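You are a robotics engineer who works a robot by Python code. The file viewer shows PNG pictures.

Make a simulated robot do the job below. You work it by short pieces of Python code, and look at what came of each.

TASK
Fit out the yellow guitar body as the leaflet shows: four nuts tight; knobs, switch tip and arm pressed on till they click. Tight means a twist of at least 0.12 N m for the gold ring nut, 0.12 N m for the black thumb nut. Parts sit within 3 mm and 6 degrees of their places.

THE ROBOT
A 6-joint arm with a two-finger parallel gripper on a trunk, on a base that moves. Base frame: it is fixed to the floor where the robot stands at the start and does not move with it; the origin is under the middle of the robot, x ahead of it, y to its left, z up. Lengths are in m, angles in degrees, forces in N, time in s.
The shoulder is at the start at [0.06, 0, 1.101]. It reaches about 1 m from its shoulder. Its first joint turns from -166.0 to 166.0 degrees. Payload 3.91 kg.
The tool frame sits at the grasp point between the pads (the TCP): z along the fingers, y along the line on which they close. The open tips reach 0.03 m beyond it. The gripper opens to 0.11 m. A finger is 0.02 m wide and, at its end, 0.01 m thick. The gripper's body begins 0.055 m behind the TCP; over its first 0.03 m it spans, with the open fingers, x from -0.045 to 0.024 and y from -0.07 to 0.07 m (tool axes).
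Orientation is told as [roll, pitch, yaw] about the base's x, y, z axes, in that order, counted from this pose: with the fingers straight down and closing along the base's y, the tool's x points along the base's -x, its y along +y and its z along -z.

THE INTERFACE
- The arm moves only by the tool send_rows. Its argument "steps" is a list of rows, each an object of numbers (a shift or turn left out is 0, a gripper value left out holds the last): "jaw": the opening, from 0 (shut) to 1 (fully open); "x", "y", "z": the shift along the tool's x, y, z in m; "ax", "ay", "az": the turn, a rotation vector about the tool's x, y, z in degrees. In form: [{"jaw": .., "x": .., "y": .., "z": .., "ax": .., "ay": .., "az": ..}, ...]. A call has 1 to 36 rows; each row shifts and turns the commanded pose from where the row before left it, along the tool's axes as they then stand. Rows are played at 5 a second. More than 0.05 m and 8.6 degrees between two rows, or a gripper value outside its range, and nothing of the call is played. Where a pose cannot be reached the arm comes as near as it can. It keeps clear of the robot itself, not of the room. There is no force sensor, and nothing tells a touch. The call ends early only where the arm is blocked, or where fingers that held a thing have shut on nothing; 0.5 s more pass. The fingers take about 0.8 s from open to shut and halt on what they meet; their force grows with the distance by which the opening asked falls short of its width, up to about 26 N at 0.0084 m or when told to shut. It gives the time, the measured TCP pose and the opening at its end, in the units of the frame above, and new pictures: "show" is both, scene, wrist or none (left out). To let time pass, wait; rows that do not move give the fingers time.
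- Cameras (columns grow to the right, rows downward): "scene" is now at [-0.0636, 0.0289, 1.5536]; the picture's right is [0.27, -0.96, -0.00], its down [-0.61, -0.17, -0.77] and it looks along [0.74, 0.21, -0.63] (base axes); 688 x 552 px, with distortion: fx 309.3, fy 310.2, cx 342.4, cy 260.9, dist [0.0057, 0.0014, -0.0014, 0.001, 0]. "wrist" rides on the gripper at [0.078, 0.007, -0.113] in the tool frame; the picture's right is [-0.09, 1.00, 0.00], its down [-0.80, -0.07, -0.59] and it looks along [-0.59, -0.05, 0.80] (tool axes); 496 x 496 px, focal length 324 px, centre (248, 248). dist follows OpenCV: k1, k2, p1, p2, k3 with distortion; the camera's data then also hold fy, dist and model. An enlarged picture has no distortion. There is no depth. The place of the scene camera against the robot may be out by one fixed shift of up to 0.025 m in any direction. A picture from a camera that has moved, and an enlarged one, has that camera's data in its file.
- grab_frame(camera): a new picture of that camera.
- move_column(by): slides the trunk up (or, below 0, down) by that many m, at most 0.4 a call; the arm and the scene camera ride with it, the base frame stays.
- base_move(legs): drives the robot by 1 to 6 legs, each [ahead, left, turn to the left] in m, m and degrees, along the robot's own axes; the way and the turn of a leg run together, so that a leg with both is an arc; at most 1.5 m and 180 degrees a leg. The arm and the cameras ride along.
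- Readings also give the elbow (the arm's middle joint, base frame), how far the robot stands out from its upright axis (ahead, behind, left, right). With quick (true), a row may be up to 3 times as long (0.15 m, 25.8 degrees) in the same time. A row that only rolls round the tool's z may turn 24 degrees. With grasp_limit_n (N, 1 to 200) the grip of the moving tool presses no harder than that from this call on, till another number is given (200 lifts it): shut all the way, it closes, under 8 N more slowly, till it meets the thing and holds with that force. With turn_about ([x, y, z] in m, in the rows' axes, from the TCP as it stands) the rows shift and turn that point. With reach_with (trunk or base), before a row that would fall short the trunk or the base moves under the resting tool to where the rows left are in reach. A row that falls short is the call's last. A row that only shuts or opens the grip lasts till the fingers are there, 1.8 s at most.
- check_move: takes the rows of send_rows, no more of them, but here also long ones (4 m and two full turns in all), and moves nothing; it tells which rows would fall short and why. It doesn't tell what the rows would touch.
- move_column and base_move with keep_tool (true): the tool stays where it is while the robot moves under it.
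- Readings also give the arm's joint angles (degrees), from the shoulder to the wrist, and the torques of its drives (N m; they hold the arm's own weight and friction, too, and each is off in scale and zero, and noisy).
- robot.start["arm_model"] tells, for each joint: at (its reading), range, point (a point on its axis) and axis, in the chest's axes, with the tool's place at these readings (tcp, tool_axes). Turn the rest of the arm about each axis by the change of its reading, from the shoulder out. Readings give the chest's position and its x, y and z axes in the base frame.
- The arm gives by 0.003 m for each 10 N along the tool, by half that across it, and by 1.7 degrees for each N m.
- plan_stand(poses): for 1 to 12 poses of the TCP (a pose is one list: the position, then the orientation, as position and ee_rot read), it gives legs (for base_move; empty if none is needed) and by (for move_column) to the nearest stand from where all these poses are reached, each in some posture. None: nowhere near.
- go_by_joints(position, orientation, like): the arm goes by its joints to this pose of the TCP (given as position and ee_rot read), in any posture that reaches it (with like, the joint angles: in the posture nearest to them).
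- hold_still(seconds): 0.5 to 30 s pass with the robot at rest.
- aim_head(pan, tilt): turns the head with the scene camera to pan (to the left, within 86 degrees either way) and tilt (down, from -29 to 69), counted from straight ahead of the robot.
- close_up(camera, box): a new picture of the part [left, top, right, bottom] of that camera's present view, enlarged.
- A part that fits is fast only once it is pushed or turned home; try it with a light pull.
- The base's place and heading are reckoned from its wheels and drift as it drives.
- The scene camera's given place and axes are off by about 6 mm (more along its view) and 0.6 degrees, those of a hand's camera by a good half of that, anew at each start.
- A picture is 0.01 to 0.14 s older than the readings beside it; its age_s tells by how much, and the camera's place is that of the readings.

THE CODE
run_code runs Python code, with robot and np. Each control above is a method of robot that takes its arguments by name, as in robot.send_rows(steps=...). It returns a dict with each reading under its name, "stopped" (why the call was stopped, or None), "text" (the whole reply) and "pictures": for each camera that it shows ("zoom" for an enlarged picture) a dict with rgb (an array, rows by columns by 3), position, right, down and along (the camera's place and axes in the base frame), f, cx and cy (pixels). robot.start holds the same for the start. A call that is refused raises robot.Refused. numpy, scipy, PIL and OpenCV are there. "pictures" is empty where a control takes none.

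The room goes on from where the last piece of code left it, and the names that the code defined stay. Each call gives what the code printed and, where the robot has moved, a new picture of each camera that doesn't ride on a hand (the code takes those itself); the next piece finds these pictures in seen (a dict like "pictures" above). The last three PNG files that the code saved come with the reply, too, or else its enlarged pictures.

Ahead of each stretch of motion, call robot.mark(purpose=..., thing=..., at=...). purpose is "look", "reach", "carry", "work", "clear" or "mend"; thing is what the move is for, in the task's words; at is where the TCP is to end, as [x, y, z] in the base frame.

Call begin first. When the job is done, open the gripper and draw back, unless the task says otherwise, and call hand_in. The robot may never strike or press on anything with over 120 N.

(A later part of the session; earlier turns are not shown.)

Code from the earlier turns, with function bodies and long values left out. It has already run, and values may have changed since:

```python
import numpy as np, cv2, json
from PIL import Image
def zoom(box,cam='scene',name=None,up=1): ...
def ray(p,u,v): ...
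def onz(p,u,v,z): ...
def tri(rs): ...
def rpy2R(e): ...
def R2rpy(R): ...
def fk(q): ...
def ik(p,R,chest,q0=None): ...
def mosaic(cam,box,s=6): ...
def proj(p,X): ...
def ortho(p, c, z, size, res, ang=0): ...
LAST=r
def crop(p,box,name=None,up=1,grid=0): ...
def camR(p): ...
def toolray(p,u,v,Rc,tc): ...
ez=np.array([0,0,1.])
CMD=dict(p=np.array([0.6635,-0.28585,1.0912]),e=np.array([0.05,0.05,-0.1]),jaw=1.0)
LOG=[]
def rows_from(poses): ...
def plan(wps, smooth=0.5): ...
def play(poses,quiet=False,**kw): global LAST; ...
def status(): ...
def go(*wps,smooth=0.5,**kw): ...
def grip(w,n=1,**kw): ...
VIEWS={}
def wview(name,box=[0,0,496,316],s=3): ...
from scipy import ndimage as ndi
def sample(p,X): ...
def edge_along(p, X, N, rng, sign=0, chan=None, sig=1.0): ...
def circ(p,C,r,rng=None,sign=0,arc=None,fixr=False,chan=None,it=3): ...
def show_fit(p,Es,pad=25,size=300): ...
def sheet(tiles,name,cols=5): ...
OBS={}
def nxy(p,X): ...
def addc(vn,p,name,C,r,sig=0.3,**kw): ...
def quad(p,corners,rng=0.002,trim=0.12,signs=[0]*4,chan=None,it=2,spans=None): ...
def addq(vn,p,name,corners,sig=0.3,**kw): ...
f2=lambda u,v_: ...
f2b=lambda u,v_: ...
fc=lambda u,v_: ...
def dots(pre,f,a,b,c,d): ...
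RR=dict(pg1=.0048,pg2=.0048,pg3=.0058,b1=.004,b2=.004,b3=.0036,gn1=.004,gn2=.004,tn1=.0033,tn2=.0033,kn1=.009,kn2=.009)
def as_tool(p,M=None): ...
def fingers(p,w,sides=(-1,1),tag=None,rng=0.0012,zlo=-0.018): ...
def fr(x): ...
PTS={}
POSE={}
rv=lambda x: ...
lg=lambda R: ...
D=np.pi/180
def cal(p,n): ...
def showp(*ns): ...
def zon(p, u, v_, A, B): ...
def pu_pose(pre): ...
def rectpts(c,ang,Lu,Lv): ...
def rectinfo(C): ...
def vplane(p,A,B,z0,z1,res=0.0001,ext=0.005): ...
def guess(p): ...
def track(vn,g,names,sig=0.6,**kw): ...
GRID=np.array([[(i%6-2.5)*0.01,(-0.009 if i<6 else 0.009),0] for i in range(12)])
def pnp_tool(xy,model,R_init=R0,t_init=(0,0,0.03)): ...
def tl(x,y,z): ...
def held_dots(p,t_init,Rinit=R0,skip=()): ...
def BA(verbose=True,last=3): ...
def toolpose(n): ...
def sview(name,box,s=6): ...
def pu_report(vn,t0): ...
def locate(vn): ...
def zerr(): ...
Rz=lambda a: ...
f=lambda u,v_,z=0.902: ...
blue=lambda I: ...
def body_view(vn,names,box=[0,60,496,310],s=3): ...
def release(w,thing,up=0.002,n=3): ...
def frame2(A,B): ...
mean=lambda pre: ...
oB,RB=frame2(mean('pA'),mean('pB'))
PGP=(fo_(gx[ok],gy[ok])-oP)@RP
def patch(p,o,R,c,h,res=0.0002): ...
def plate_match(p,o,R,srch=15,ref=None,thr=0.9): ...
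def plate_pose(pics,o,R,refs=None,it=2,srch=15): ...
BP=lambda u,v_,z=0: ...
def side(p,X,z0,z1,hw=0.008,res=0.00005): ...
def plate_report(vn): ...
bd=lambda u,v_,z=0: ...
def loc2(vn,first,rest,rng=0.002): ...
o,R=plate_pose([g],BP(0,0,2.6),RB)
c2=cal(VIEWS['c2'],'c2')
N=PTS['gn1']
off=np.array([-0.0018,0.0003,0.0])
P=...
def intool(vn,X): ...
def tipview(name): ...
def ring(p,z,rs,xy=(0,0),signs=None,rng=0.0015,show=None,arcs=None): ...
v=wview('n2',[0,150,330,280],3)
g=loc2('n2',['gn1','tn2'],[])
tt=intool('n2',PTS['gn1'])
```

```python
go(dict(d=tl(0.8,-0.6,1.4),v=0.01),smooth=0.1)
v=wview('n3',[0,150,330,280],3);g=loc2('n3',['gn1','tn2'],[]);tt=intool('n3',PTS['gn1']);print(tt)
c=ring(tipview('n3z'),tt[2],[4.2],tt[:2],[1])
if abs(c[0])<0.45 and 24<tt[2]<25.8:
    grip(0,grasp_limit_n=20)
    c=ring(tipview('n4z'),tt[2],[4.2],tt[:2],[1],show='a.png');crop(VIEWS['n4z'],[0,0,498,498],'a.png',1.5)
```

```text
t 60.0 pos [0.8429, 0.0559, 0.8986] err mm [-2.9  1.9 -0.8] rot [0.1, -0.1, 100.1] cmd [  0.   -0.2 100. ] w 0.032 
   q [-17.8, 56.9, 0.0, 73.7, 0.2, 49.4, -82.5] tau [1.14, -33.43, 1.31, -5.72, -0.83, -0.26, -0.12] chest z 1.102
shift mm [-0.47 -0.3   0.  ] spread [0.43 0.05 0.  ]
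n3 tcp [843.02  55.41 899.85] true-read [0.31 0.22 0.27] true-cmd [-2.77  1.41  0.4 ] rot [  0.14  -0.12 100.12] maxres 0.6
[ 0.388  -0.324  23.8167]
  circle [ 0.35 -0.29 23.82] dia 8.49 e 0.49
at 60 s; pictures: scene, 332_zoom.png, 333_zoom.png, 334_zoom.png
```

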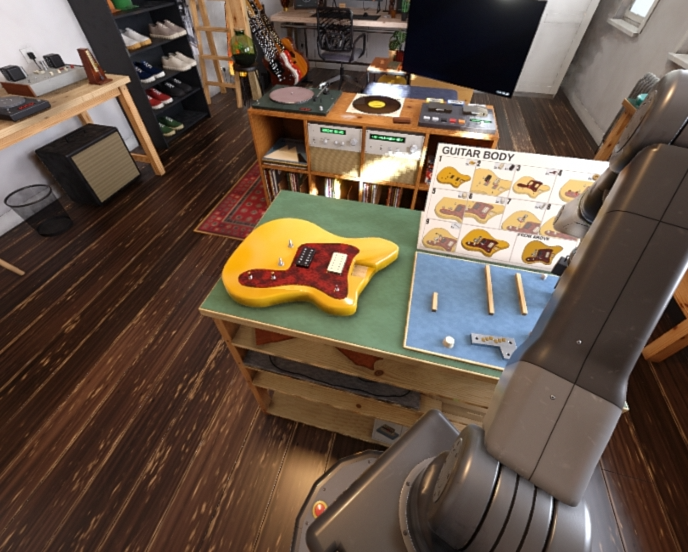

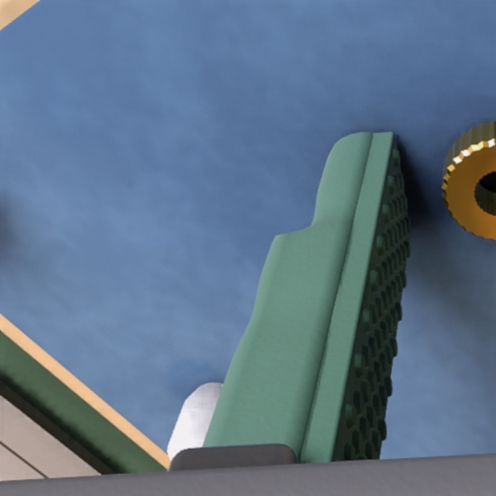

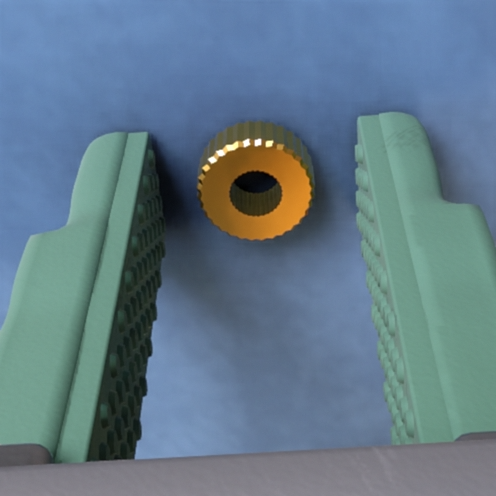

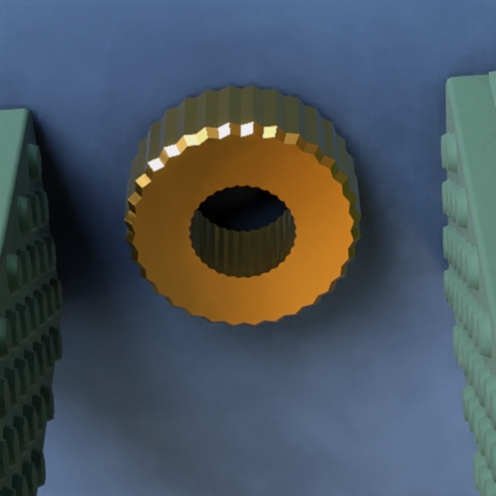

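```python
print(pnp_tool(np.array([OBS[('c2',f'cs{i}')][0] for i in range(12)]),GRID))
go(dict(d=tl(0.3,-0.1,-1.3),v=0.01),smooth=0.1)
v=wview('n3',[0,150,330,280],3);g=loc2('n3',['gn1','tn2'],[]);tt=intool('n3',PTS['gn1']);print(tt)
c=ring(tipview('n3z'),tt[2],[4.2],tt[:2],[1])
if abs(c[0])<0.6 and 24.5<tt[2]<26.3:
    grip(0,grasp_limit_n=20)
    c=ring(tipview('n4z'),tt[2],[4.2],tt[:2],[1])
crop(VIEWS['n4z' if 'n4z' in VIEWS else 'n3z'],[0,0,498,498],'a.png',1.2)
```

```text
(array([-0.6264, -0.0792, -2.3938]), array([24.28  , 14.5019, 30.5276]), 0.3322502134671346)
t 60.7 pos [0.8425, 0.0544, 0.901] err mm [-3.4  0.7  0.3] rot [0.1, -0.2, 100.1] cmd [  0.   -0.2 100. ] w 0.032 
   q [-17.7, 56.8, 0.0, 73.5, 0.2, 49.7, -82.6] tau [0.73, -35.73, 1.67, -5.64, -0.9, -0.05, -0.01] chest z 1.102
shift mm [-1.69 -0.08  0.  ] spread [0.03 0.   0.  ]
n3 tcp [844.14  54.46 901.06] true-read [0.65 0.4  0.15] true-cmd [-1.81  0.73  0.32] rot [  0.08  -0.17 100.07] maxres 1.3
[-0.7251  0.6325 25.0355]
  circle [-0.77  0.67 25.04] dia 8.484 e 0.47
at 61 s; pictures: scene, a.png
```

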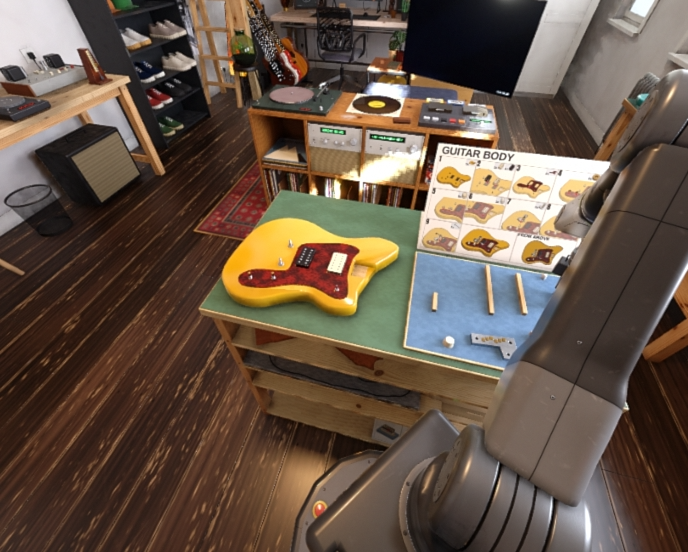

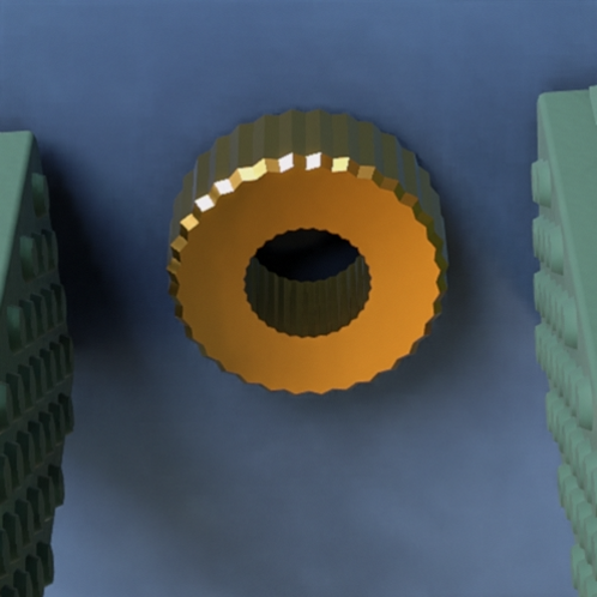

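```python
grip(0,grasp_limit_n=20)
c=ring(tipview('n4z'),25.04,[4.2],tt[:2],[1])
assert 0.016<LAST['grip_width']<0.021
oB,RB=frame2(mean('pA'),mean('pB'));oP,RP=frame2(mean('wA'),mean('wB'));oP[2]=np.mean([PTS[n][2] for n in('pg1','pg2','pg3')]);PGref=(cal(VIEWS['g1'],'g1'),oP.copy(),RP.copy());print(oB,oP)
for n in('sT1','sT2'):print(n,RB.T@(PTS[n]-oB)*1000)
PTS['sw']=BP(-86,-66,21);PTS['pot1']=BP(-103,162,23);PTS['pot2']=BP(-88,104,23);RR.update(pot1=.0018,pot2=.0018)
T_=PTS['pot1'];off=np.array([-0.003,0,0])
robot.mark(purpose='carry',thing='gold ring nut',at=[float(T_[0]),float(T_[1]),0.943])
P=plan([dict(d=0.07*ez,v=0.12),dict(p=np.array([T_[0],T_[1],1.0])-off,e=[0,-0.1,258],om=42),dict(p=T_+0.047*ez-off,v=0.06)],0.5)
print(len(P),robot.check_move(steps=rows_from(P))['text'])
play(P)
v=wview('n5',s=3); crop(v,[0,0,1488,948],'a.png',0.75);g=guess(v)
```

```text
t 61.7 pos [0.8428, 0.0542, 0.9006] err mm [-3.1  0.5 -0.1] rot [0.3, -0.1, 100.0] cmd [  0.   -0.2 100. ] w 0.0173 
   q [-17.7, 56.9, 0.0, 73.3, 0.2, 49.9, -82.6] tau [0.79, -35.35, 1.21, -6.05, -0.97, -0.12, 0.06] chest z 1.102
  circle [-1.03 -0.08 25.04] dia 8.548 e 0.45
[0.4358 0.5098 0.9016] [0.7544 0.1885 0.8826]
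sT1 [-36.9655 103.9698  23.8614]
sT2 [ 36.9976 103.9867  23.8637]
27 every row is in reach
t 68.2 pos [0.2557, 0.575, 0.9713] err mm [-2.5  0.2 -0.3] rot [0.1, -0.3, -102.0] cmd [  0.   -0.1 258. ] w 0.0173 
   q [-97.6, 55.9, 0.0, 60.4, 0.0, 63.8, -160.5] tau [0.87, -38.44, 1.19, -7.37, -1.1, -0.13, -0.02] chest z 1.101
at 68 s; pictures: scene, a.png
```

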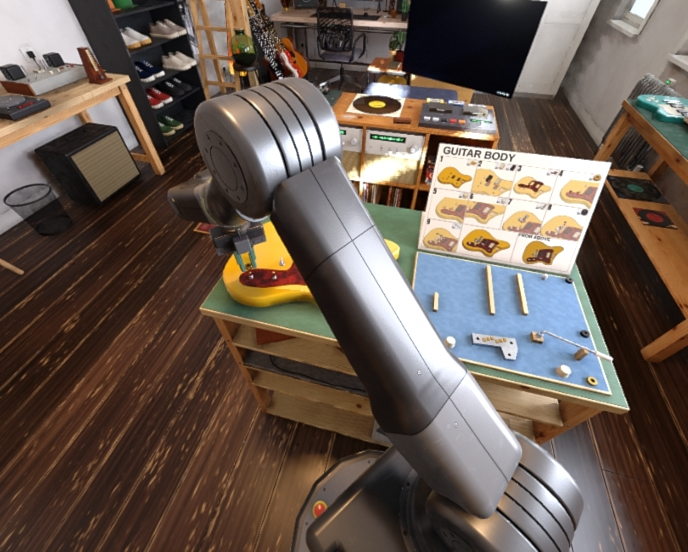

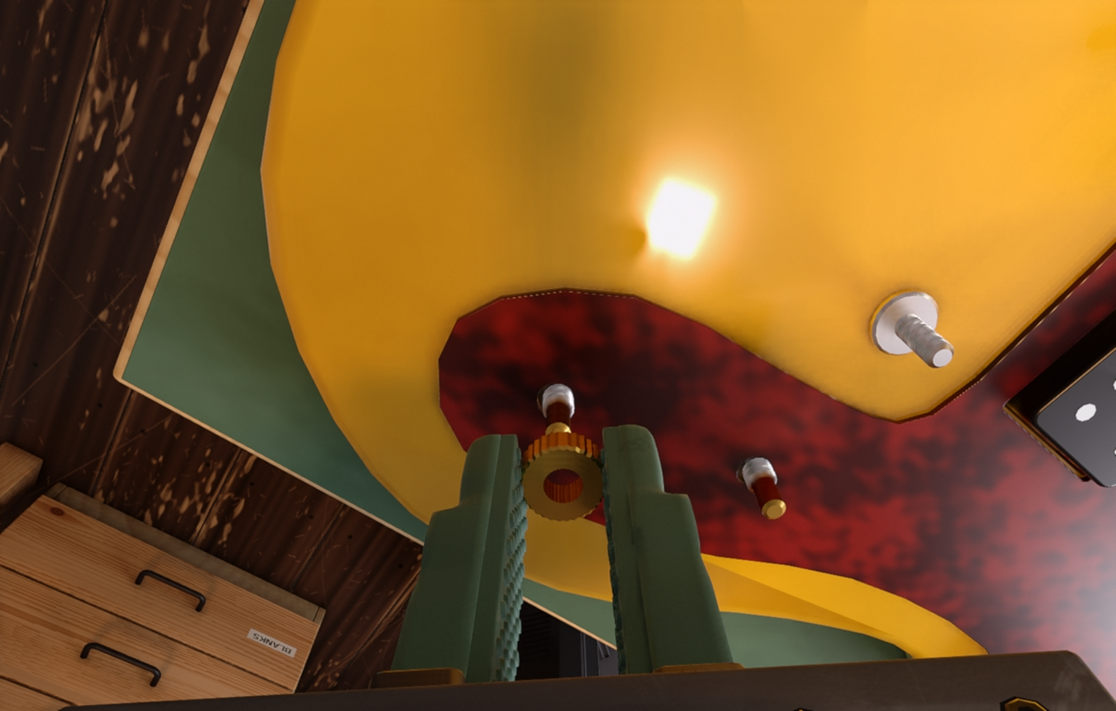

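```python
g=loc2('n5',['sT1'],[],rng=0.001)
vz=wview('n5y',[310,170,393,253],6);POSE['n5y']=POSE['n5'];gz=cal(vz,'n5')
E,C2,r2,e=addc('n5',gz,'pot2',PTS['pot2'],.0018,rng=0.0005,sig=1.5);print(RB.T@(C2-oB)*1000,r2,e)
T=show_fit(gz,[E],pad=40,size=500)
track('n5',g,['K6'],sig=1.5)
vz=tipview('n5z');c=ring(vz,25.04,[4.2],(-1,0))
T+=[cv2.resize(VIEWS[n]['rgb'],(500,500)) for n in('n4z','n5z')]
sheet(T,'a.png');g=locate('n5')
o,R=plate_pose([g],BP(-0.2,0.4,2.5),RB);print(RB.T@(o-oB)*1000,lg(RB.T@R)/D,RB.T@(o+R@[-.095,.13,0]-oB)*1000)
print(intool('n5',PTS['pot1']))
z=zoom([215,240,295,304],name='b.png')
```

```text
shift mm [-1.14  0.01  0.  ] spread [0. 0. 0.]
n5 tcp [256.52 575.31 971.93] true-read [ 0.36  0.37 -0.05] true-cmd [-1.64  0.49  0.36] rot [   0.13   -0.28 -101.98] maxres 0.7
[-87.8733 104.0803  23.    ] 0.0019950554550071903 0.16065337022551407
shift mm [-0.36  0.11  0.  ] spread [0. 0. 0.]
  circle [-1.06 -0.06 25.04] dia 8.599 e 0.42
n5 tcp [256.43 575.41 972.17] true-read [0.27 0.47 0.18] true-cmd [-1.74  0.59  0.59] rot [   0.14   -0.28 -101.97] maxres 1.0
plate n [32] rms px 0.12
[-0.5384  0.4879  2.2436] [0.0297 0.0181 0.0347] [-95.617  130.4304   2.3412]
[-0.612  -1.2281 47.594 ]
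at 68 s; pictures: a.png, b.png
```

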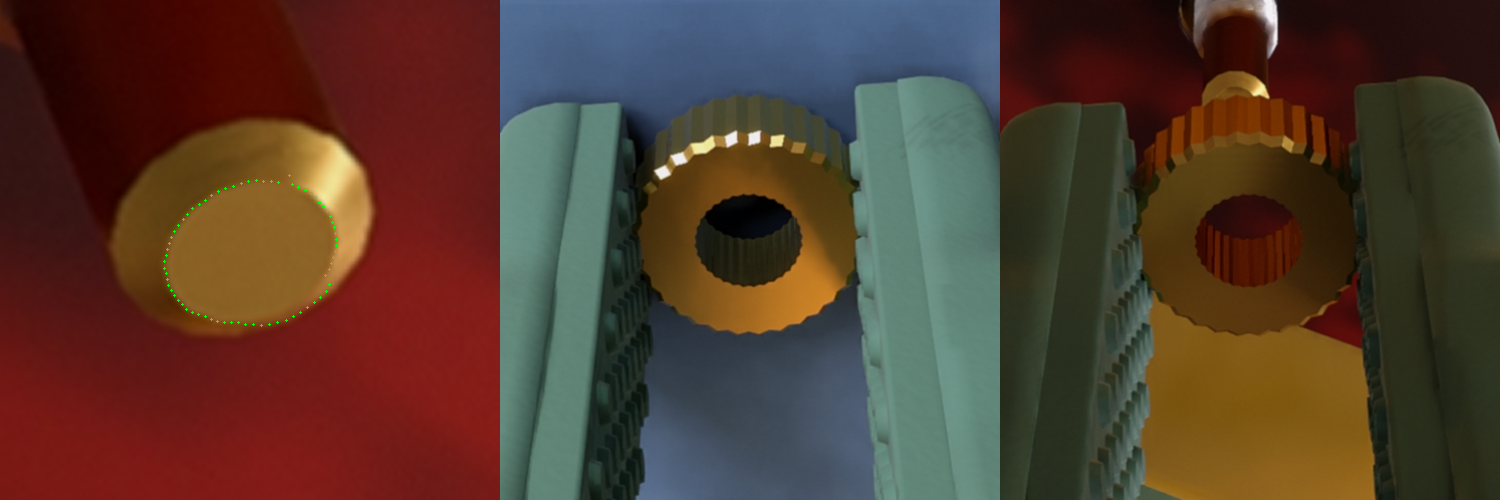

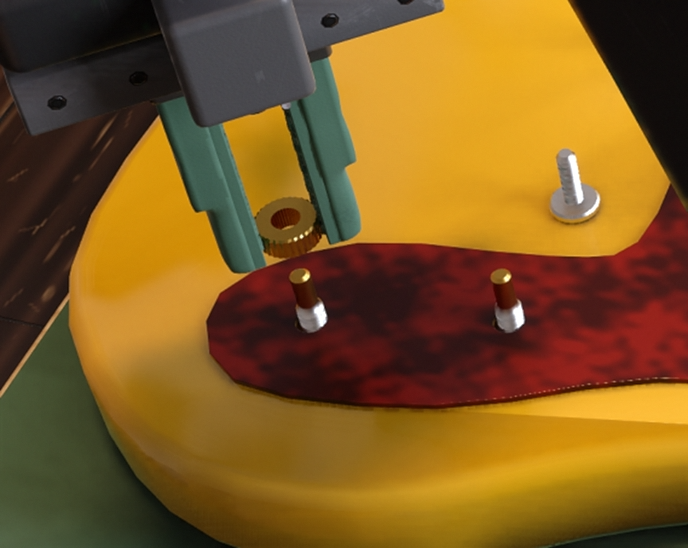

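```python
RR.update(pot1=.002,pot2=.002);PLo,PLR=BP(-0.5,0.5,2.35),RB@rv([0,0,0.035*D])
go(dict(d=tl(0.35,-1.15,10),v=0.03),dict(d=tl(0,0,14.6),v=0.025),smooth=0.3)
def locb(vn,feats,s=3,box=[0,0,496,316],useplate=True):
    v=wview(vn,box,s);g=guess(v)
    if useplate:
        for k in range(2):
            M,XY=plate_match(g,PLo,PLR,15 if k==0 else 6)
            for kk in [kk for kk in OBS if kk[0]==vn]:OBS.pop(kk)
            for m,xy in zip(M,XY):
                n='pl%d'%np.argmin(np.linalg.norm(PGP-m,axis=1));PTS[n]=PLo+PLR@m;OBS[(vn,n)]=(xy,0.5/g['f'])
            if len(M)<3: print('few plate points');POSE[vn]=(camR(g),g['position']);break
            if k==0:
                import io,contextlib
                with contextlib.redirect_stdout(io.StringIO()): g=locate(vn)
            else: print(len(M),end=' ');g=locate(vn)
    H,W=g['rgb'].shape[:2]
    for n in feats:
        q=proj(g,PTS[n])
        if 15<q[0]<W-15 and 15<q[1]<H-80:
            C2,r2,e,E=circ(g,PTS[n],RR.get(n,.0024),rng=0.0007);print('   ',n,'seen at',np.round(RB.T@(C2-PTS[n])*1000,2)[:2],'r',round(r2*1000,2),'e',round(e,2))
    for kk in [kk for kk in OBS if kk[0]==vn]:OBS.pop(kk)
    return g
g=locb('n6',['sT1','pot2','pot1']);print(intool('n6',PTS['pot1']))
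vz=tipview('n6z');c=ring(vz,25.04,[4.2],(-1,0),rng=0.0006);crop(vz,[0,0,498,498],'a.png',1.3)
```

```text
t 69.9 pos [0.2541, 0.5746, 0.9472] err mm [-3.  -0.8  0.2] rot [0.1, -0.3, -102.0] cmd [  0.   -0.1 258. ] w 0.0173 
   q [-97.7, 58.0, 0.0, 60.9, 0.0, 61.3, -160.4] tau [0.77, -38.35, 1.25, -6.77, -0.83, -0.24, -0.05] chest z 1.101
22 n6 tcp [255.33 576.11 947.72] true-read [ 0.79  0.5  -0.17] true-cmd [-1.78  0.71  0.75] rot [   0.15   -0.29 -101.95] maxres 1.6
    sT1 seen at [ 0.05 -0.  ] r 2.05 e 0.07
    pot2 seen at [0.08 0.04] r 2.08 e 0.3
    pot1 seen at [0.13 0.08] r 2.05 e 0.24
[-1.186   0.0451 23.1591]
  circle [-1.06 -0.07 25.04] dia 8.557 e 0.41
at 70 s; pictures: scene, a.png
```

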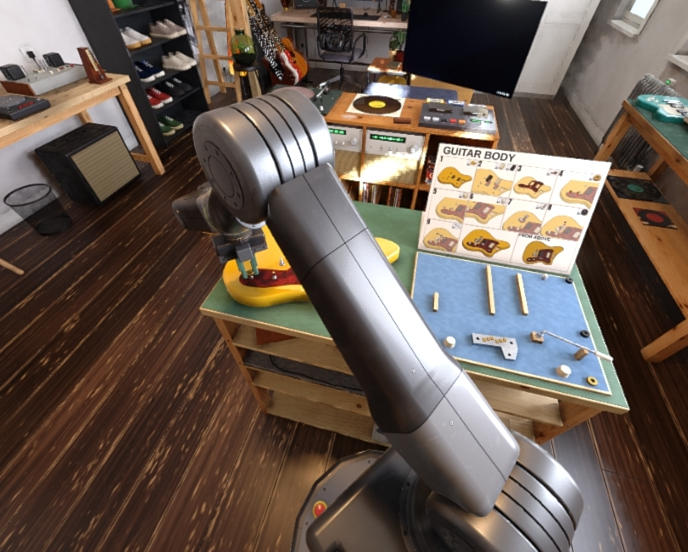

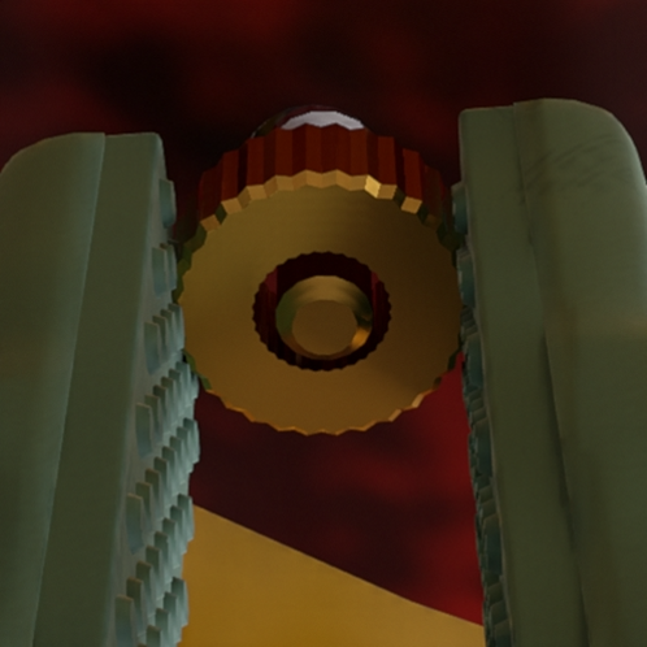

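```python
go(dict(d=tl(-0.1,0.1,6.5),v=0.015),smooth=0.2)
def nutstate(vn,post,ztop,h,feats,rh=4.2,xy=(-1,0),save='a.png',**kw):
    g=locb(vn,feats,**kw);pt_=intool(vn,PTS[post]);Rt,pt=toolpose(vn)
    vz=tipview(vn+'z');c=ring(vz,ztop,[rh],xy,rng=0.0007)
    print('  post in tool',np.round(pt_,2),'nut bottom over body mm',round((pt[2]-oB[2])*1000-ztop-h,2))
    if save:crop(vz,[0,0,498,498],save,1.2)
    return g
g=nutstate('n7','pot1',25.0,7,['sT1','pot2','pot1'])
```

```text
t 70.9 pos [0.2543, 0.5758, 0.9392] err mm [-2.9  0.5 -1.3] rot [0.1, -0.5, -101.9] cmd [  0.   -0.1 258. ] w 0.0173 
   q [-97.7, 58.6, 0.0, 60.9, 0.0, 60.8, -160.4] tau [1.02, -38.55, 1.29, -7.37, -1.13, -0.34, -0.1] chest z 1.101
19 n7 tcp [255.39 576.03 940.47] true-read [1.02 0.5  0.1 ] true-cmd [-1.8   0.75 -0.  ] rot [   0.18   -0.48 -101.91] maxres 2.0
    sT1 seen at [0.04 0.1 ] r 2.05 e 0.06
    pot2 seen at [0.11 0.08] r 2.08 e 0.29
    pot1 seen at [0.18 0.13] r 1.99 e 0.27
  circle [-1.02 -0.06 25.  ] dia 8.52 e 0.54
  post in tool [-1.1  -0.02 15.91] nut bottom over body mm 6.9
at 71 s; pictures: scene, a.png
```

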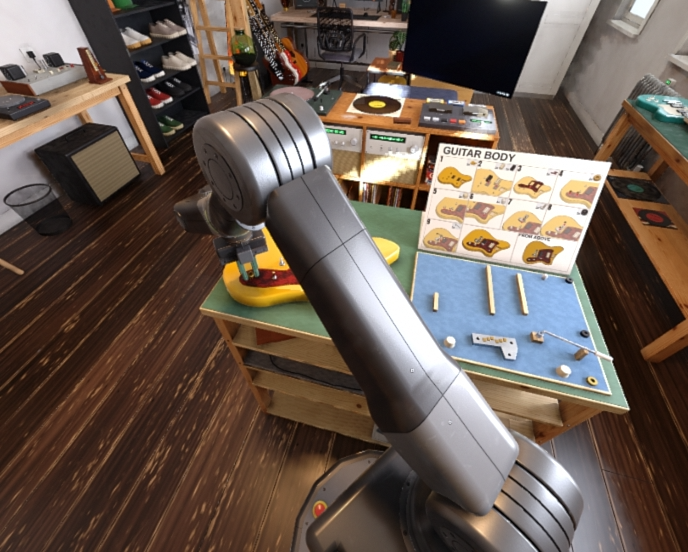

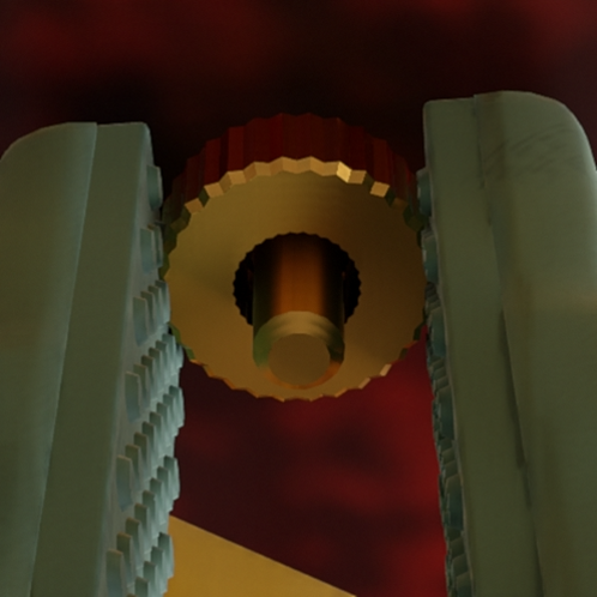

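```python
go(dict(d=tl(0,0,3.5),v=0.012),smooth=0.2)
g=nutstate('n8','pot1',25.0,7,['sT1','pot2','pot1'])
```

```text
t 71.7 pos [0.2554, 0.5746, 0.939] err mm [-1.8 -0.7  2. ] rot [0.2, -0.3, -101.9] cmd [  0.   -0.1 258. ] w 0.0173 
   q [-97.7, 58.8, 0.0, 60.9, 0.0, 60.6, -160.5] tau [1.62, -33.13, 1.57, -5.35, -0.6, -0.64, -0.07] chest z 1.1003
19 n8 tcp [255.37 575.76 939.4 ] true-read [ 0.09  0.81 -0.27] true-cmd [-1.82  0.48  2.43] rot [   0.21   -0.35 -101.95] maxres 1.6
    sT1 seen at [ 0.05 -0.04] r 2.05 e 0.07
    pot2 seen at [0.09 0.1 ] r 2.06 e 0.24
    pot1 seen at [-0.17 -0.06] r 2.39 e 0.79
  circle [-1.03 -0.06 25.  ] dia 8.531 e 0.54
  post in tool [-0.87 -0.06 14.84] nut bottom over body mm 5.83
at 72 s; pictures: scene, a.png
```

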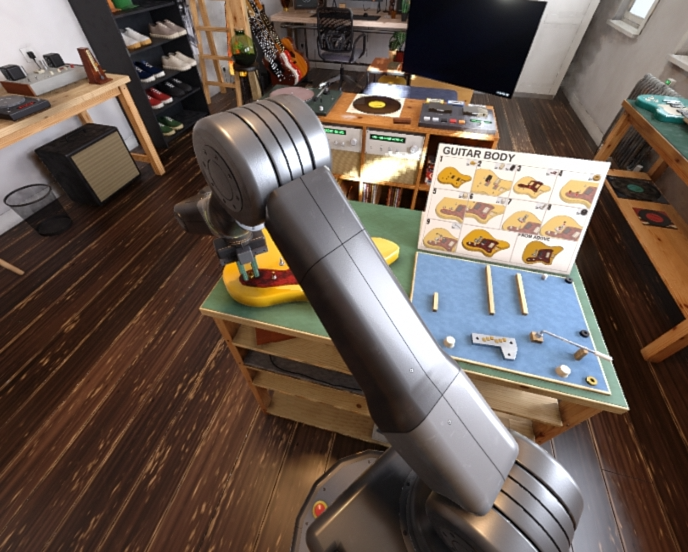

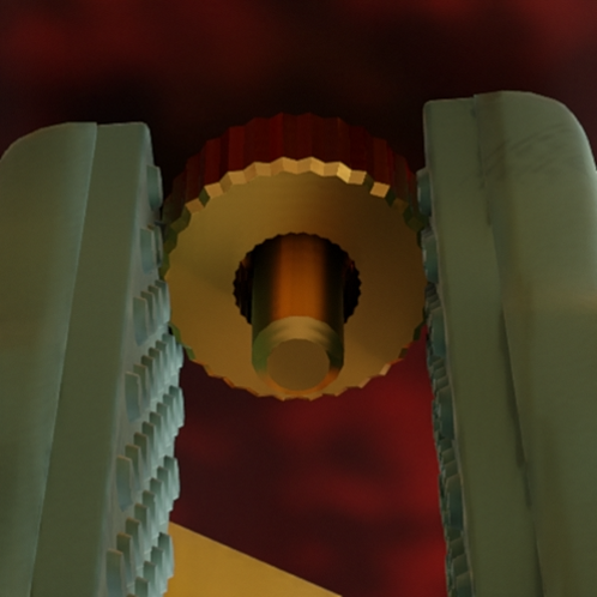

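```python
def turn(deg,about=(0,0),rate=20,quiet=False,w=None,**kw):
    global LAST
    n=int(np.ceil(abs(deg)/rate))+1;wt=np.ones(n)
    if n>2: wt[0]=wt[-1]=0.5
    jaw=CMD['jaw'] if w is None else w/0.11
    rows=[dict(jaw=float(jaw),az=float(deg*k/wt.sum())) for k in wt];a=np.array([about[0],about[1],0])*1e-3
    if np.any(a): kw['turn_about']=a.tolist()
    r=robot.send_rows(steps=rows,**kw);LAST=r
    R=rpy2R(CMD['e']);Rn=R@rv([0,0,deg*D]);e=R2rpy(Rn);y=CMD['e'][2]-deg;e[2]=y+(e[2]-y+180)%360-180
    CMD.update(p=CMD['p']+R@a-Rn@a,e=e,jaw=jaw);LOG.append((dict(CMD),{k:v for k,v in r.items() if k!='pictures'}))
    if r['stopped']:print('STOPPED',r['text'])
    if not quiet:status()
    return r
robot.mark(purpose='work',thing='gold ring nut',at=[0.2554,0.5758,0.936])
turn(160,(-1.0,-0.05))
g=nutstate('n9','pot1',25.0,7,['sT1','pot2','pot1'])
```

```text
t 74.0 pos [0.2546, 0.5751, 0.9369] err mm [-2.4  1.8 -0.1] rot [-0.2, -0.2, 98.1] cmd [ 0.03  0.09 98.  ] w 0.0173 
   q [-97.8, 58.4, 0.0, 61.7, -0.2, 59.5, -0.2] tau [-0.57, -35.01, 1.57, -4.69, -0.01, 0.38, -0.02] chest z 1.1013
12 n9 tcp [255.21 574.33 938.82] true-read [ 0.99 -0.72  1.38] true-cmd [-1.81  1.02  1.84] rot [-0.17 -0.18 98.  ] maxres 2.8
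    sT1 seen at [0.21 0.04] r 2.04 e 0.08
    pot2 seen at [0.1  0.11] r 2.01 e 0.1
    pot1 seen at [0.25 0.42] r 2.24 e 0.66
  circle [-1.13 -0.11 25.  ] dia 8.591 e 0.55
  post in tool [-0.44  0.02 14.25] nut bottom over body mm 5.25
at 74 s; pictures: scene, a.png
```

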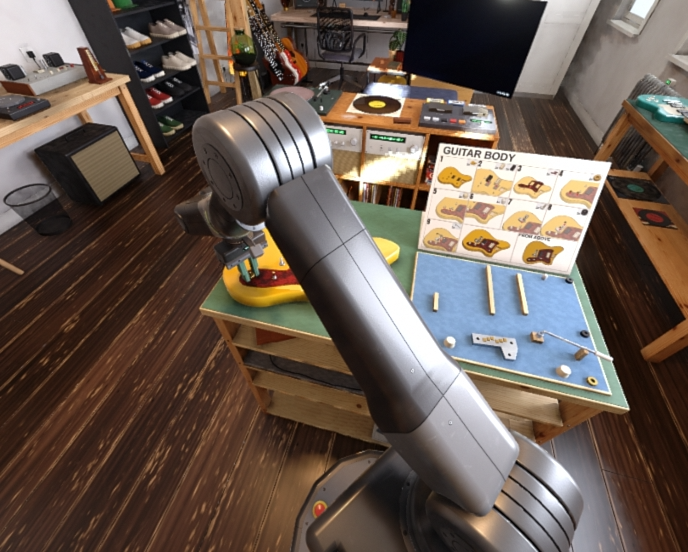

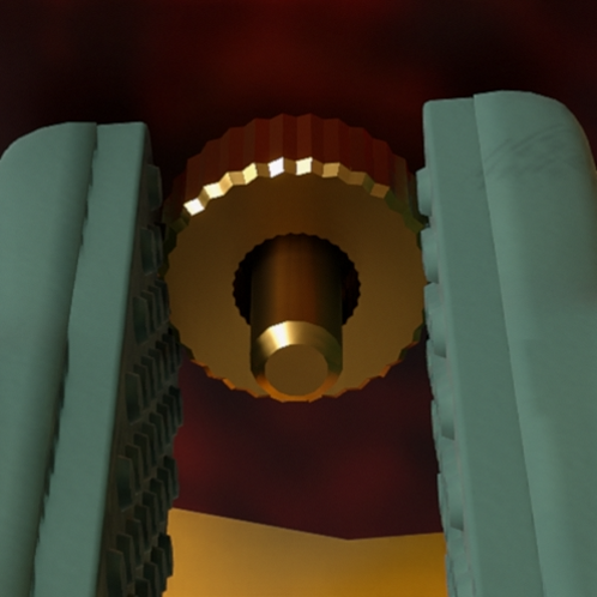

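```python
turn(164,(-0.6,-0.05))
g=nutstate('n10','pot1',24.4,7,['sT1','pot2','pot1'])
def protr(vz,ztop,rh,rp,guess_,xy=(-0.6,0)):
    q=as_tool(VIEWS[vz]);C,r_,e,E=circ(q,np.array([*xy,ztop])*1e-3,rh*1e-3,rng=0.0007,arc=[-100,-45,45,100] if guess_>4 else None,fixr=guess_>4)
    C2,r2,e2,E2=circ(q,C-[0,0,guess_*1e-3],rp*1e-3,rng=0.0005,fixr=True);o=q['position'];d=C2-o;z=o[2]+d[2]*(C[0]-o[0])/d[0]
    print(vz,'hole',np.round(C*1000,2),'post stands out',round(ztop-z*1000,2),'e',round(e,2),round(e2,2));return show_fit(q,[np.vstack([E,E2])],pad=70,size=350)
sheet(sum([protr(n,24.4,4.25,2.03,k) for n,k in[('n7z',8.5),('n8z',9.5),('n9z',10.4),('n10z',11.3)]],[]),'a.png')
```

```text
t 76.3 pos [0.2554, 0.5755, 0.9388] err mm [-1.4  1.   1.8] rot [0.0, -0.2, -66.2] cmd [ -0.06  -0.08 -66.  ] w 0.0173 
   q [-97.7, 58.7, 0.0, 61.2, 0.0, 60.1, 163.9] tau [-0.36, -36.21, 0.87, -5.44, -0.49, 0.06, -0.07] chest z 1.1013
few plate points
    sT1 seen at [ 0.56 -1.09] r 2.11 e 0.09
    pot1 seen at [ 0.27 -0.73] r 2.09 e 0.24
  circle [-0.81 -0.05 24.4 ] dia 8.481 e 0.49
  post in tool [-0.48 -0.49 14.23] nut bottom over body mm 5.83
n7z hole [-0.67 -0.04 24.4 ] post stands out 8.81 e 0.46 0.58
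n8z hole [-0.67 -0.03 24.4 ] post stands out 9.44 e 0.43 0.49
n9z hole [-0.73 -0.08 24.4 ] post stands out 10.08 e 0.45 0.71
n10z hole [-0.83 -0.05 24.4 ] post stands out 10.6 e 0.47 0.41
at 76 s; pictures: scene, a.png
```

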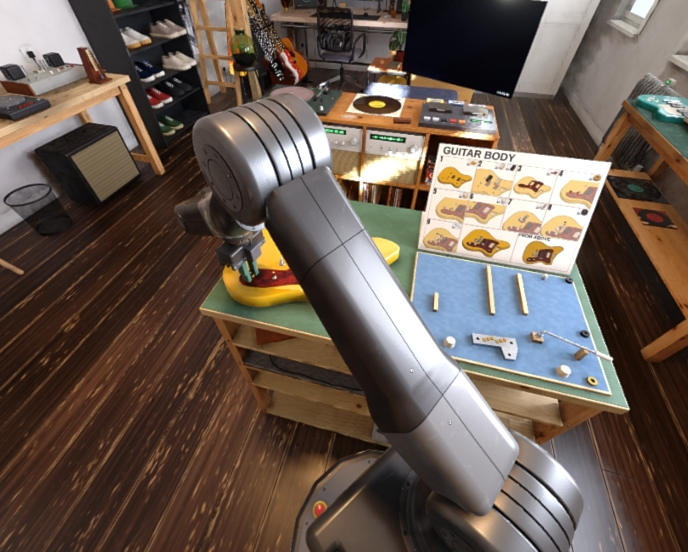

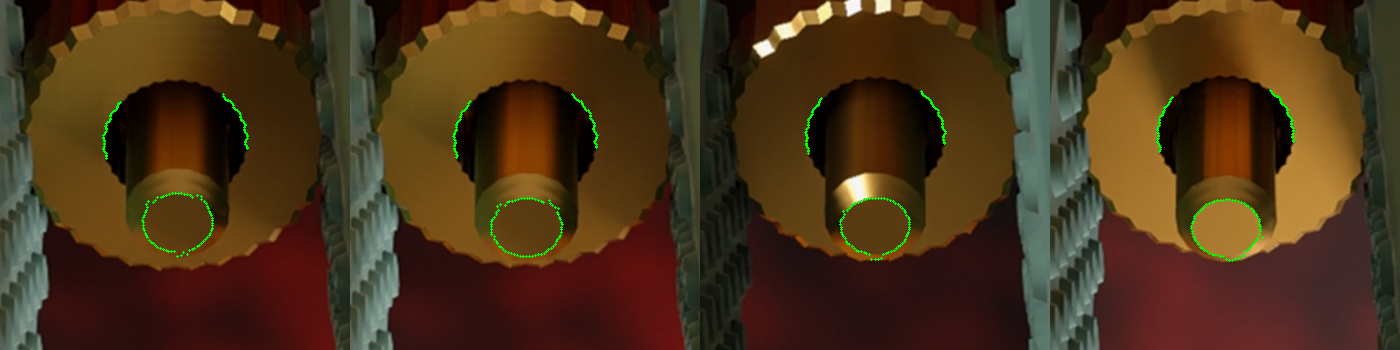

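```python
def windback(q7_to=-166,w=0.028,p=None):
    grip(w,quiet=True)
    if p is not None: play(np.array([np.r_[p,CMD['e']+[0,0,6],CMD['jaw']]]),quiet=True)
    turn(q7_to-LAST['joint angles'][6],rate=23.5,quiet=True)
print(PTS['pot1'],CMD)
windback(p=np.r_[PTS['pot1'][:2]-[-0.0018,0.0007],CMD['p'][2]+0.0004]);status()
g=locb('n11',['sT1','pot2','pot1']);pt_=intool('n11',PTS['pot1']);print(pt_)
tipview('n11z');T=protr('n11z',pt_[2]+10.6,4.25,2.03,10.6,xy=pt_[:2])
if np.abs(pt_[:2]).max()<1.2:
    grip(0,grasp_limit_n=16);turn(332,rate=23.5)
    tipview('n12z');T+=protr('n12z',pt_[2]+10.6,4.25,2.03,11.7,xy=(pt_[0],0))
sheet(T,'a.png')
```

```text
[0.2552 0.5748 0.9246] {'p': array([0.2568, 0.5745, 0.937 ]), 'e': array([ -0.0588,  -0.0809, -66.    ]), 'jaw': 0.0}
t 81.0 pos [0.2544, 0.5743, 0.9364] err mm [-2.6  0.2 -1. ] rot [0.1, -0.2, -95.9] cmd [  0.   -0.1 263.9] w 0.028 
   q [-97.8, 58.6, 0.0, 61.6, 0.0, 59.9, -166.3] tau [0.81, -38.6, 0.92, -6.72, -0.83, -0.14, 0.03] chest z 1.1013
14 n11 tcp [254.28 573.96 937.25] true-read [-0.34 -0.16  0.08] true-cmd [-2.69 -0.16 -0.13] rot [  0.16  -0.2  -95.94] maxres 1.5
    sT1 seen at [0.03 0.01] r 2.05 e 0.09
    pot2 seen at [0.13 0.16] r 2.05 e 0.21
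    pot1 seen at [0.  0.1] r 2.18 e 0.63
[ 0.9913  0.7614 12.6751]
n11z hole [ 1.2   0.86 23.28] post stands out 10.63 e 0.48 0.75
t 82.0 pos [0.255, 0.5746, 0.9368] err mm [-2.   0.5 -0.6] rot [0.2, -0.3, -95.9] cmd [  0.   -0.1 263.9] w 0.0182 
   q [-97.8, 58.6, 0.0, 61.5, -0.1, 60.0, -166.2] tau [-0.22, -39.12, 1.66, -6.41, -0.68, 0.01, 0.06] chest z 1.1013
t 85.6 pos [0.254, 0.5748, 0.936] err mm [-3.   0.7 -1.4] rot [-0.1, -0.1, -68.2] cmd [ -0.05  -0.09 -68.1 ] w 0.0169 
   q [-97.7, 58.7, 0.0, 61.4, 0.0, 59.8, 165.9] tau [0.85, -39.16, 1.15, -5.46, -0.83, 0.39, -0.15] chest z 1.1013
n12z hole [ 1.2   0.05 23.28] post stands out 11.79 e 2.34 1.52
at 86 s; pictures: scene, a.png
```

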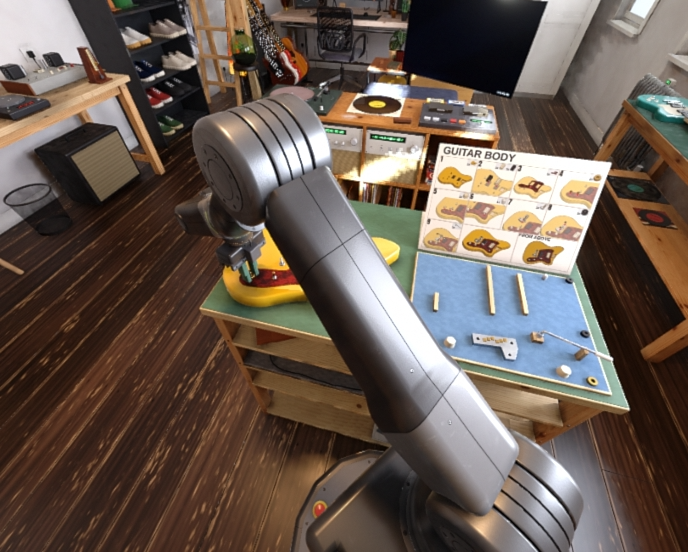

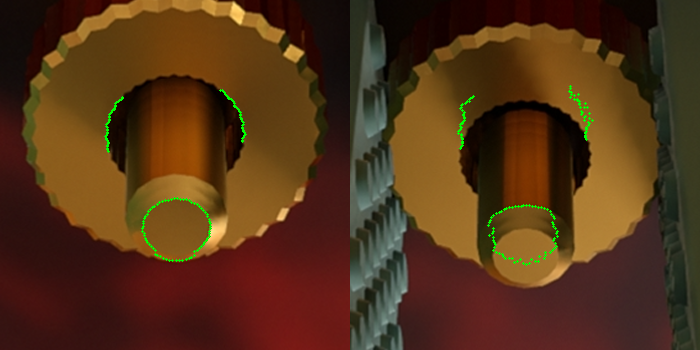

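```python
def protr(vz,ztop,rh,rp,guess_,xy=(0,0),xs=np.arange(-1.5,1.6,0.5)):
    q=as_tool(VIEWS[vz]);best=None
    for dx in xs:
        C,r_,e,E=circ(q,np.array([xy[0]+dx,xy[1],ztop])*1e-3,rh*1e-3,rng=0.0006,arc=[-120,-30,30,120] if guess_>4 else None,fixr=True)
        if best is None or e<best[2]:best=(C,r_,e,E)
    C,r_,e,E=best
    C2,r2,e2,E2=min([circ(q,C-[0,0,(guess_+k)*1e-3],rp*1e-3,rng=0.0003,fixr=True) for k in(-1,-.5,0,.5,1)],key=lambda t:t[2]);o=q['position'];d=C2-o;z=o[2]+d[2]*(C[0]-o[0])/d[0]
    print(vz,'hole',np.round(C*1000,2),'post stands out',round(ztop-z*1000,2),'e',round(e,2),round(e2,2));return show_fit(q,[np.vstack([E,E2])],pad=70,size=350)
T=protr('n12z',23.3,4.25,2.03,11.7)
windback(p=CMD['p']+[0.0006,0.0004,0.0002]);status()
g=locb('n13',['sT1','pot2']);pt_=intool('n13',PTS['pot1']);print(pt_)
tipview('n13z');T+=protr('n13z',pt_[2]+11.8,4.25,2.03,11.8,xy=pt_[:2])
if np.abs(pt_[:2]).max()<1.3:
    grip(0,grasp_limit_n=16);turn(332,rate=23.5)
    tipview('n14z');T+=protr('n14z',pt_[2]+11.8,4.25,2.03,12.9)
sheet(T,'a.png')
```

```text
n12z hole [-0.62 -0.02 23.3 ] post stands out 11.54 e 0.48 0.28
t 90.7 pos [0.2557, 0.5758, 0.9365] err mm [-1.9  1.3 -1.1] rot [0.1, -0.2, -96.2] cmd [  0.01  -0.1  263.7 ] w 0.0282 
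   q [-97.7, 58.8, 0.0, 61.0, 0.0, 60.3, -166.2] tau [0.5, -38.04, 1.26, -7.09, -0.95, -0.1, 0.05] chest z 1.1013
14 n13 tcp [255.78 576.33 937.31] true-read [0.04 0.6  0.37] true-cmd [-1.78  1.81 -0.26] rot [  0.16  -0.24 -96.21] maxres 1.5
    sT1 seen at [-0.03 -0.1 ] r 2.05 e 0.09
    pot2 seen at [0.08 0.07] r 2.05 e 0.22
[-1.5195 -0.4831 12.7448]
n13z hole [-1.43 -0.36 24.54] post stands out 11.76 e 0.42 0.58
at 91 s; pictures: scene, a.png
```

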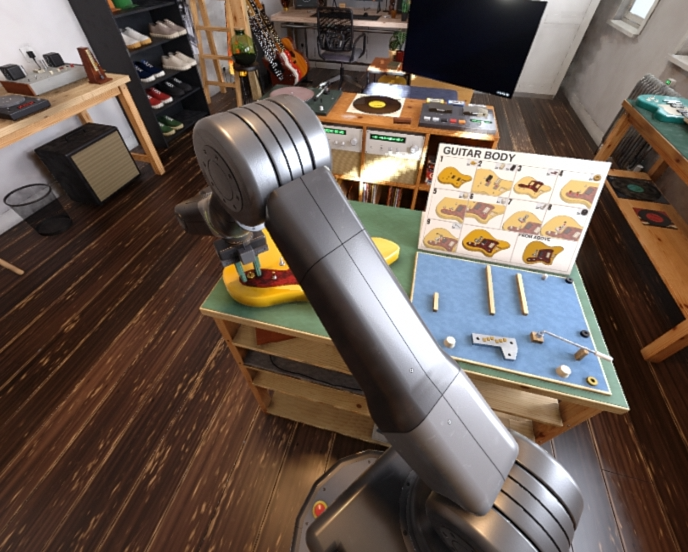

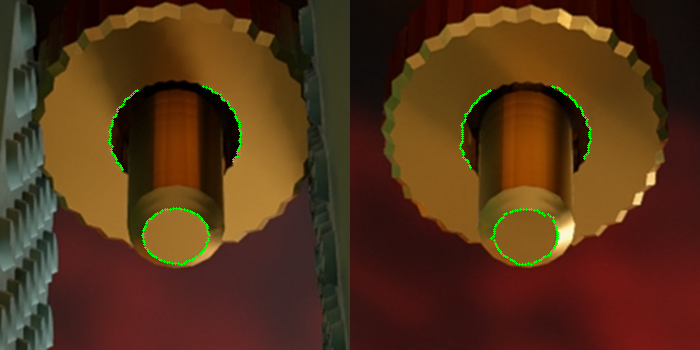

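```python
def close_at(d,lim):
    p=CMD['p']+d
    rows=([np.r_[p,CMD['e'],CMD['jaw']]] if np.linalg.norm(d)>3e-4 else [])
    rows.append(np.r_[p if rows else CMD['p'],CMD['e'],0])
    return play(np.array(rows),grasp_limit_n=lim)
close_at(tl(-0.8,-0.2,0),16);turn(332,rate=23.5)
tipview('n14z');T=protr('n14z',24.5,4.25,2.03,12.9);sheet(T,'a.png')
```

```text
t 91.8 pos [0.255, 0.5747, 0.9373] err mm [-2.3  1.  -0.3] rot [-0.1, -0.3, -96.2] cmd [  0.01  -0.1  263.7 ] w 0.0181 
   q [-97.7, 58.7, 0.0, 61.3, 0.2, 60.2, -166.3] tau [-0.04, -36.26, 1.13, -7.08, -1.16, -0.32, -0.05] chest z 1.1013
t 95.4 pos [0.2538, 0.5757, 0.9374] err mm [-3.5  2.  -0.2] rot [0.1, 0.0, -68.5] cmd [ -0.04  -0.09 -68.3 ] w 0.017 
   q [-97.8, 58.6, 0.0, 61.5, -0.1, 59.6, 166.3] tau [0.72, -38.68, 1.19, -5.76, -1.14, 0.47, -0.09] chest z 1.1013
n14z hole [-1.14 -0.03 24.5 ] post stands out 12.63 e 0.4 0.27
at 95 s; pictures: scene, a.png
```

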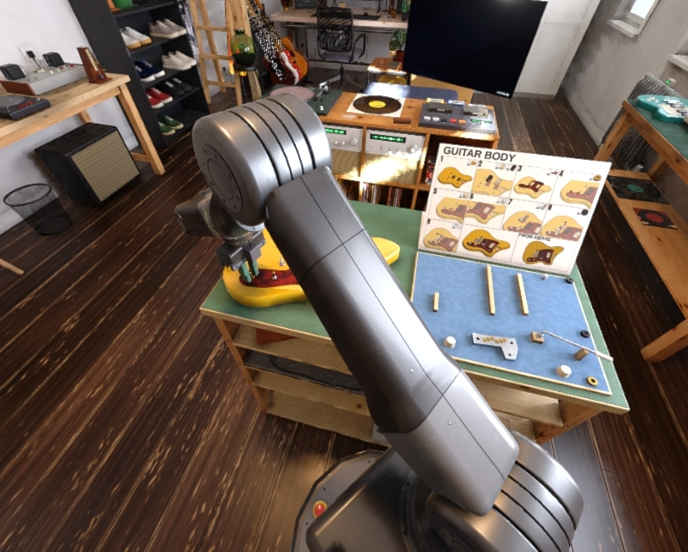

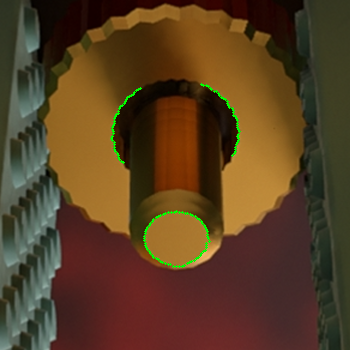

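```python
def knurl(vz,ztop,rh,ro,N=None,xy=(0,0)):
    q=as_tool(VIEWS[vz]);C=min([circ(q,np.array([xy[0]+dx,xy[1],ztop])*1e-3,rh*1e-3,rng=0.0006,arc=[-120,-30,30,120],fixr=True) for dx in np.arange(-2,2.1,0.5)],key=lambda t:t[2])[0]
    th=np.radians(np.r_[np.linspace(105,155,120),np.linspace(205,255,120)]);Nn=np.stack([np.cos(th),np.sin(th),0*th],1)
    o,w=edge_along(q,C+ro*1e-3*Nn,Nn,0.0006,sig=0.7);o=np.r_[o[:120]-ndi.gaussian_filter1d(o[:120],14),o[120:]-ndi.gaussian_filter1d(o[120:],14)];o=np.clip(o,-2e-4,2e-4)
    if N is None: return [(n,round(abs((o*np.exp(1j*n*th)).mean())*1e6)) for n in range(24,42)]
    z=(o*np.exp(1j*N*th)).mean();return round(np.angle(z)/N/D,2),round(abs(z)*1e6),np.round(C*1000,2)
print(knurl('n3z',25,4.25,8.8,xy=(-0.77,0.67)))
windback();status()
g=locb('n15',['sT1','pot2']);pt_=intool('n15',PTS['pot1']);print(pt_)
tipview('n15z');T=protr('n15z',pt_[2]+12.9,4.25,2.03,12.9,xy=pt_[:2]);zt_=pt_[2]+12.9
assert np.abs(pt_[:2]).max()<2 and 24.6<zt_<26.6
close_at(tl(pt_[0]*0.5,pt_[1]*0.5,0),16)
turn(150,rate=22);tipview('n16z');T+=protr('n16z',zt_,4.25,2.03,13.3);sheet(T,'a.png')
```

```text
[(24, 3), (25, 3), (26, 5), (27, 10), (28, 32), (29, 36), (30, 6), (31, 39), (32, 59), (33, 35), (34, 10), (35, 39), (36, 33), (37, 8), (38, 7), (39, 3), (40, 5), (41, 2)]
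t 99.8 pos [0.255, 0.5733, 0.9365] err mm [-2.3 -0.4 -1.1] rot [0.2, -0.3, -96.0] cmd [  0.01  -0.1  263.6 ] w 0.028 
   q [-97.8, 58.6, 0.0, 61.4, -0.1, 60.2, -166.4] tau [0.85, -38.38, 1.12, -6.95, -1.13, -0.1, 0.04] chest z 1.1013
14 n15 tcp [255.37 574.34 937.44] true-read [0.46 1.18 0.15] true-cmd [-1.91  0.6  -0.13] rot [  0.22  -0.31 -95.95] maxres 2.4
    sT1 seen at [-0.1  -0.01] r 2.05 e 0.11
    pot2 seen at [0.09 0.09] r 2.06 e 0.26
[ 0.522  -0.3024 12.8668]
n15z hole [ 0.51 -0.14 25.77] post stands out 12.76 e 0.55 0.56
t 100.8 pos [0.255, 0.5736, 0.9366] err mm [-2.2 -0.4 -1. ] rot [0.0, -0.4, -96.4] cmd [  0.01  -0.1  263.6 ] w 0.0178 
   q [-97.7, 58.7, 0.0, 61.2, 0.1, 60.3, -166.0] tau [1.0, -36.28, 1.18, -6.59, -1.1, -0.25, -0.11] chest z 1.1013
t 102.9 pos [0.2553, 0.5737, 0.9364] err mm [-1.9 -0.3 -1.2] rot [0.1, 0.1, 113.7] cmd [  0.04   0.09 113.6 ] w 0.0172 
   q [-97.7, 58.6, 0.0, 61.5, 0.0, 59.8, -16.1] tau [0.88, -38.99, 1.53, -7.5, -1.25, -0.3, 0.14] chest z 1.1013
n16z hole [-0.72 -0.02 25.77] post stands out 13.04 e 0.44 0.49
at 103 s; pictures: scene, a.png
```

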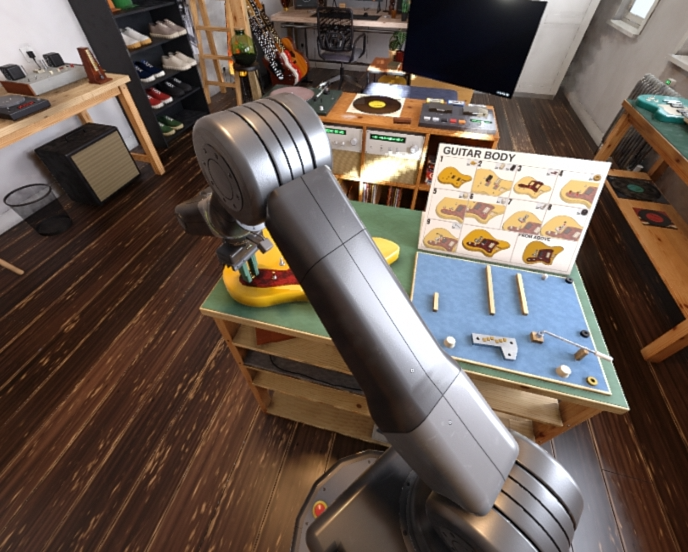

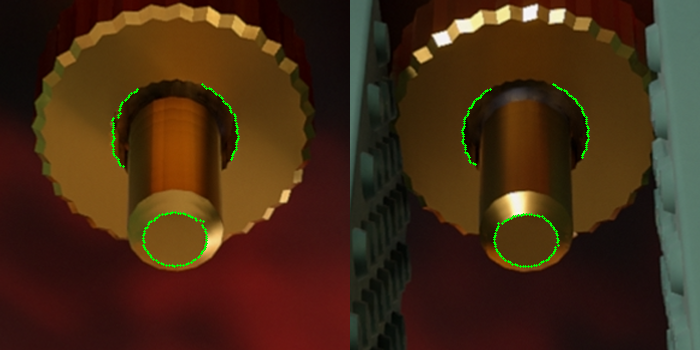

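```python
t7=np.array([l[1]['joint torques'][6] for l in LOG[:-1]]);print('tau7 zero',t7.mean(),t7.std())
for n,z_ in[('n8z',24.4),('n9z',24.4),('n10z',24.4),('n11z',23.3),('n12z',23.3),('n13z',24.5),('n14z',24.5),('n15z',zt_),('n16z',zt_)]:print(n,knurl(n,z_,4.25,8.8,32,xy=(0,0.8 if n=='n11z' else -0.1)))
turn(28,rate=12);tipview('n17z');T=protr('n17z',zt_,4.25,2.03,13.3);sheet(T,'a.png');print(knurl('n17z',zt_,4.25,8.8,32))
```

```text
tau7 zero -0.04372549019607842 0.06474567997743247
n8z (-0.78, 36, array([-0.67, -0.03, 24.4 ]))
n9z (-0.97, 58, array([-0.73, -0.08, 24.4 ]))
n10z (-1.22, 58, array([-0.81, -0.05, 24.4 ]))
n11z (3.47, 27, array([ 1.19,  0.86, 23.3 ]))
n12z (0.07, 41, array([-0.61, -0.02, 23.3 ]))
n13z (-4.39, 15, array([-1.46, -0.37, 24.5 ]))
n14z (-0.09, 44, array([-1.13, -0.03, 24.5 ]))
n15z (-1.52, 14, array([ 0.51, -0.14, 25.77]))
n16z (-1.86, 39, array([-0.72, -0.02, 25.77]))
t 104.3 pos [0.2544, 0.5753, 0.9372] err mm [-2.8  1.3 -0.4] rot [-0.3, 0.5, 85.7] cmd [-0.01  0.1  85.6 ] w 0.0183 
   q [-97.8, 58.7, 0.0, 61.1, -0.1, 60.4, 12.1] tau [-0.3, -38.78, 1.2, -6.77, -0.75, 0.01, -0.07] chest z 1.1013
n17z hole [ 0.16 -0.03 25.77] post stands out 12.91 e 0.4 0.45
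(5.48, 43, array([ 0.16, -0.03, 25.77]))
at 104 s; pictures: scene, a.png
```

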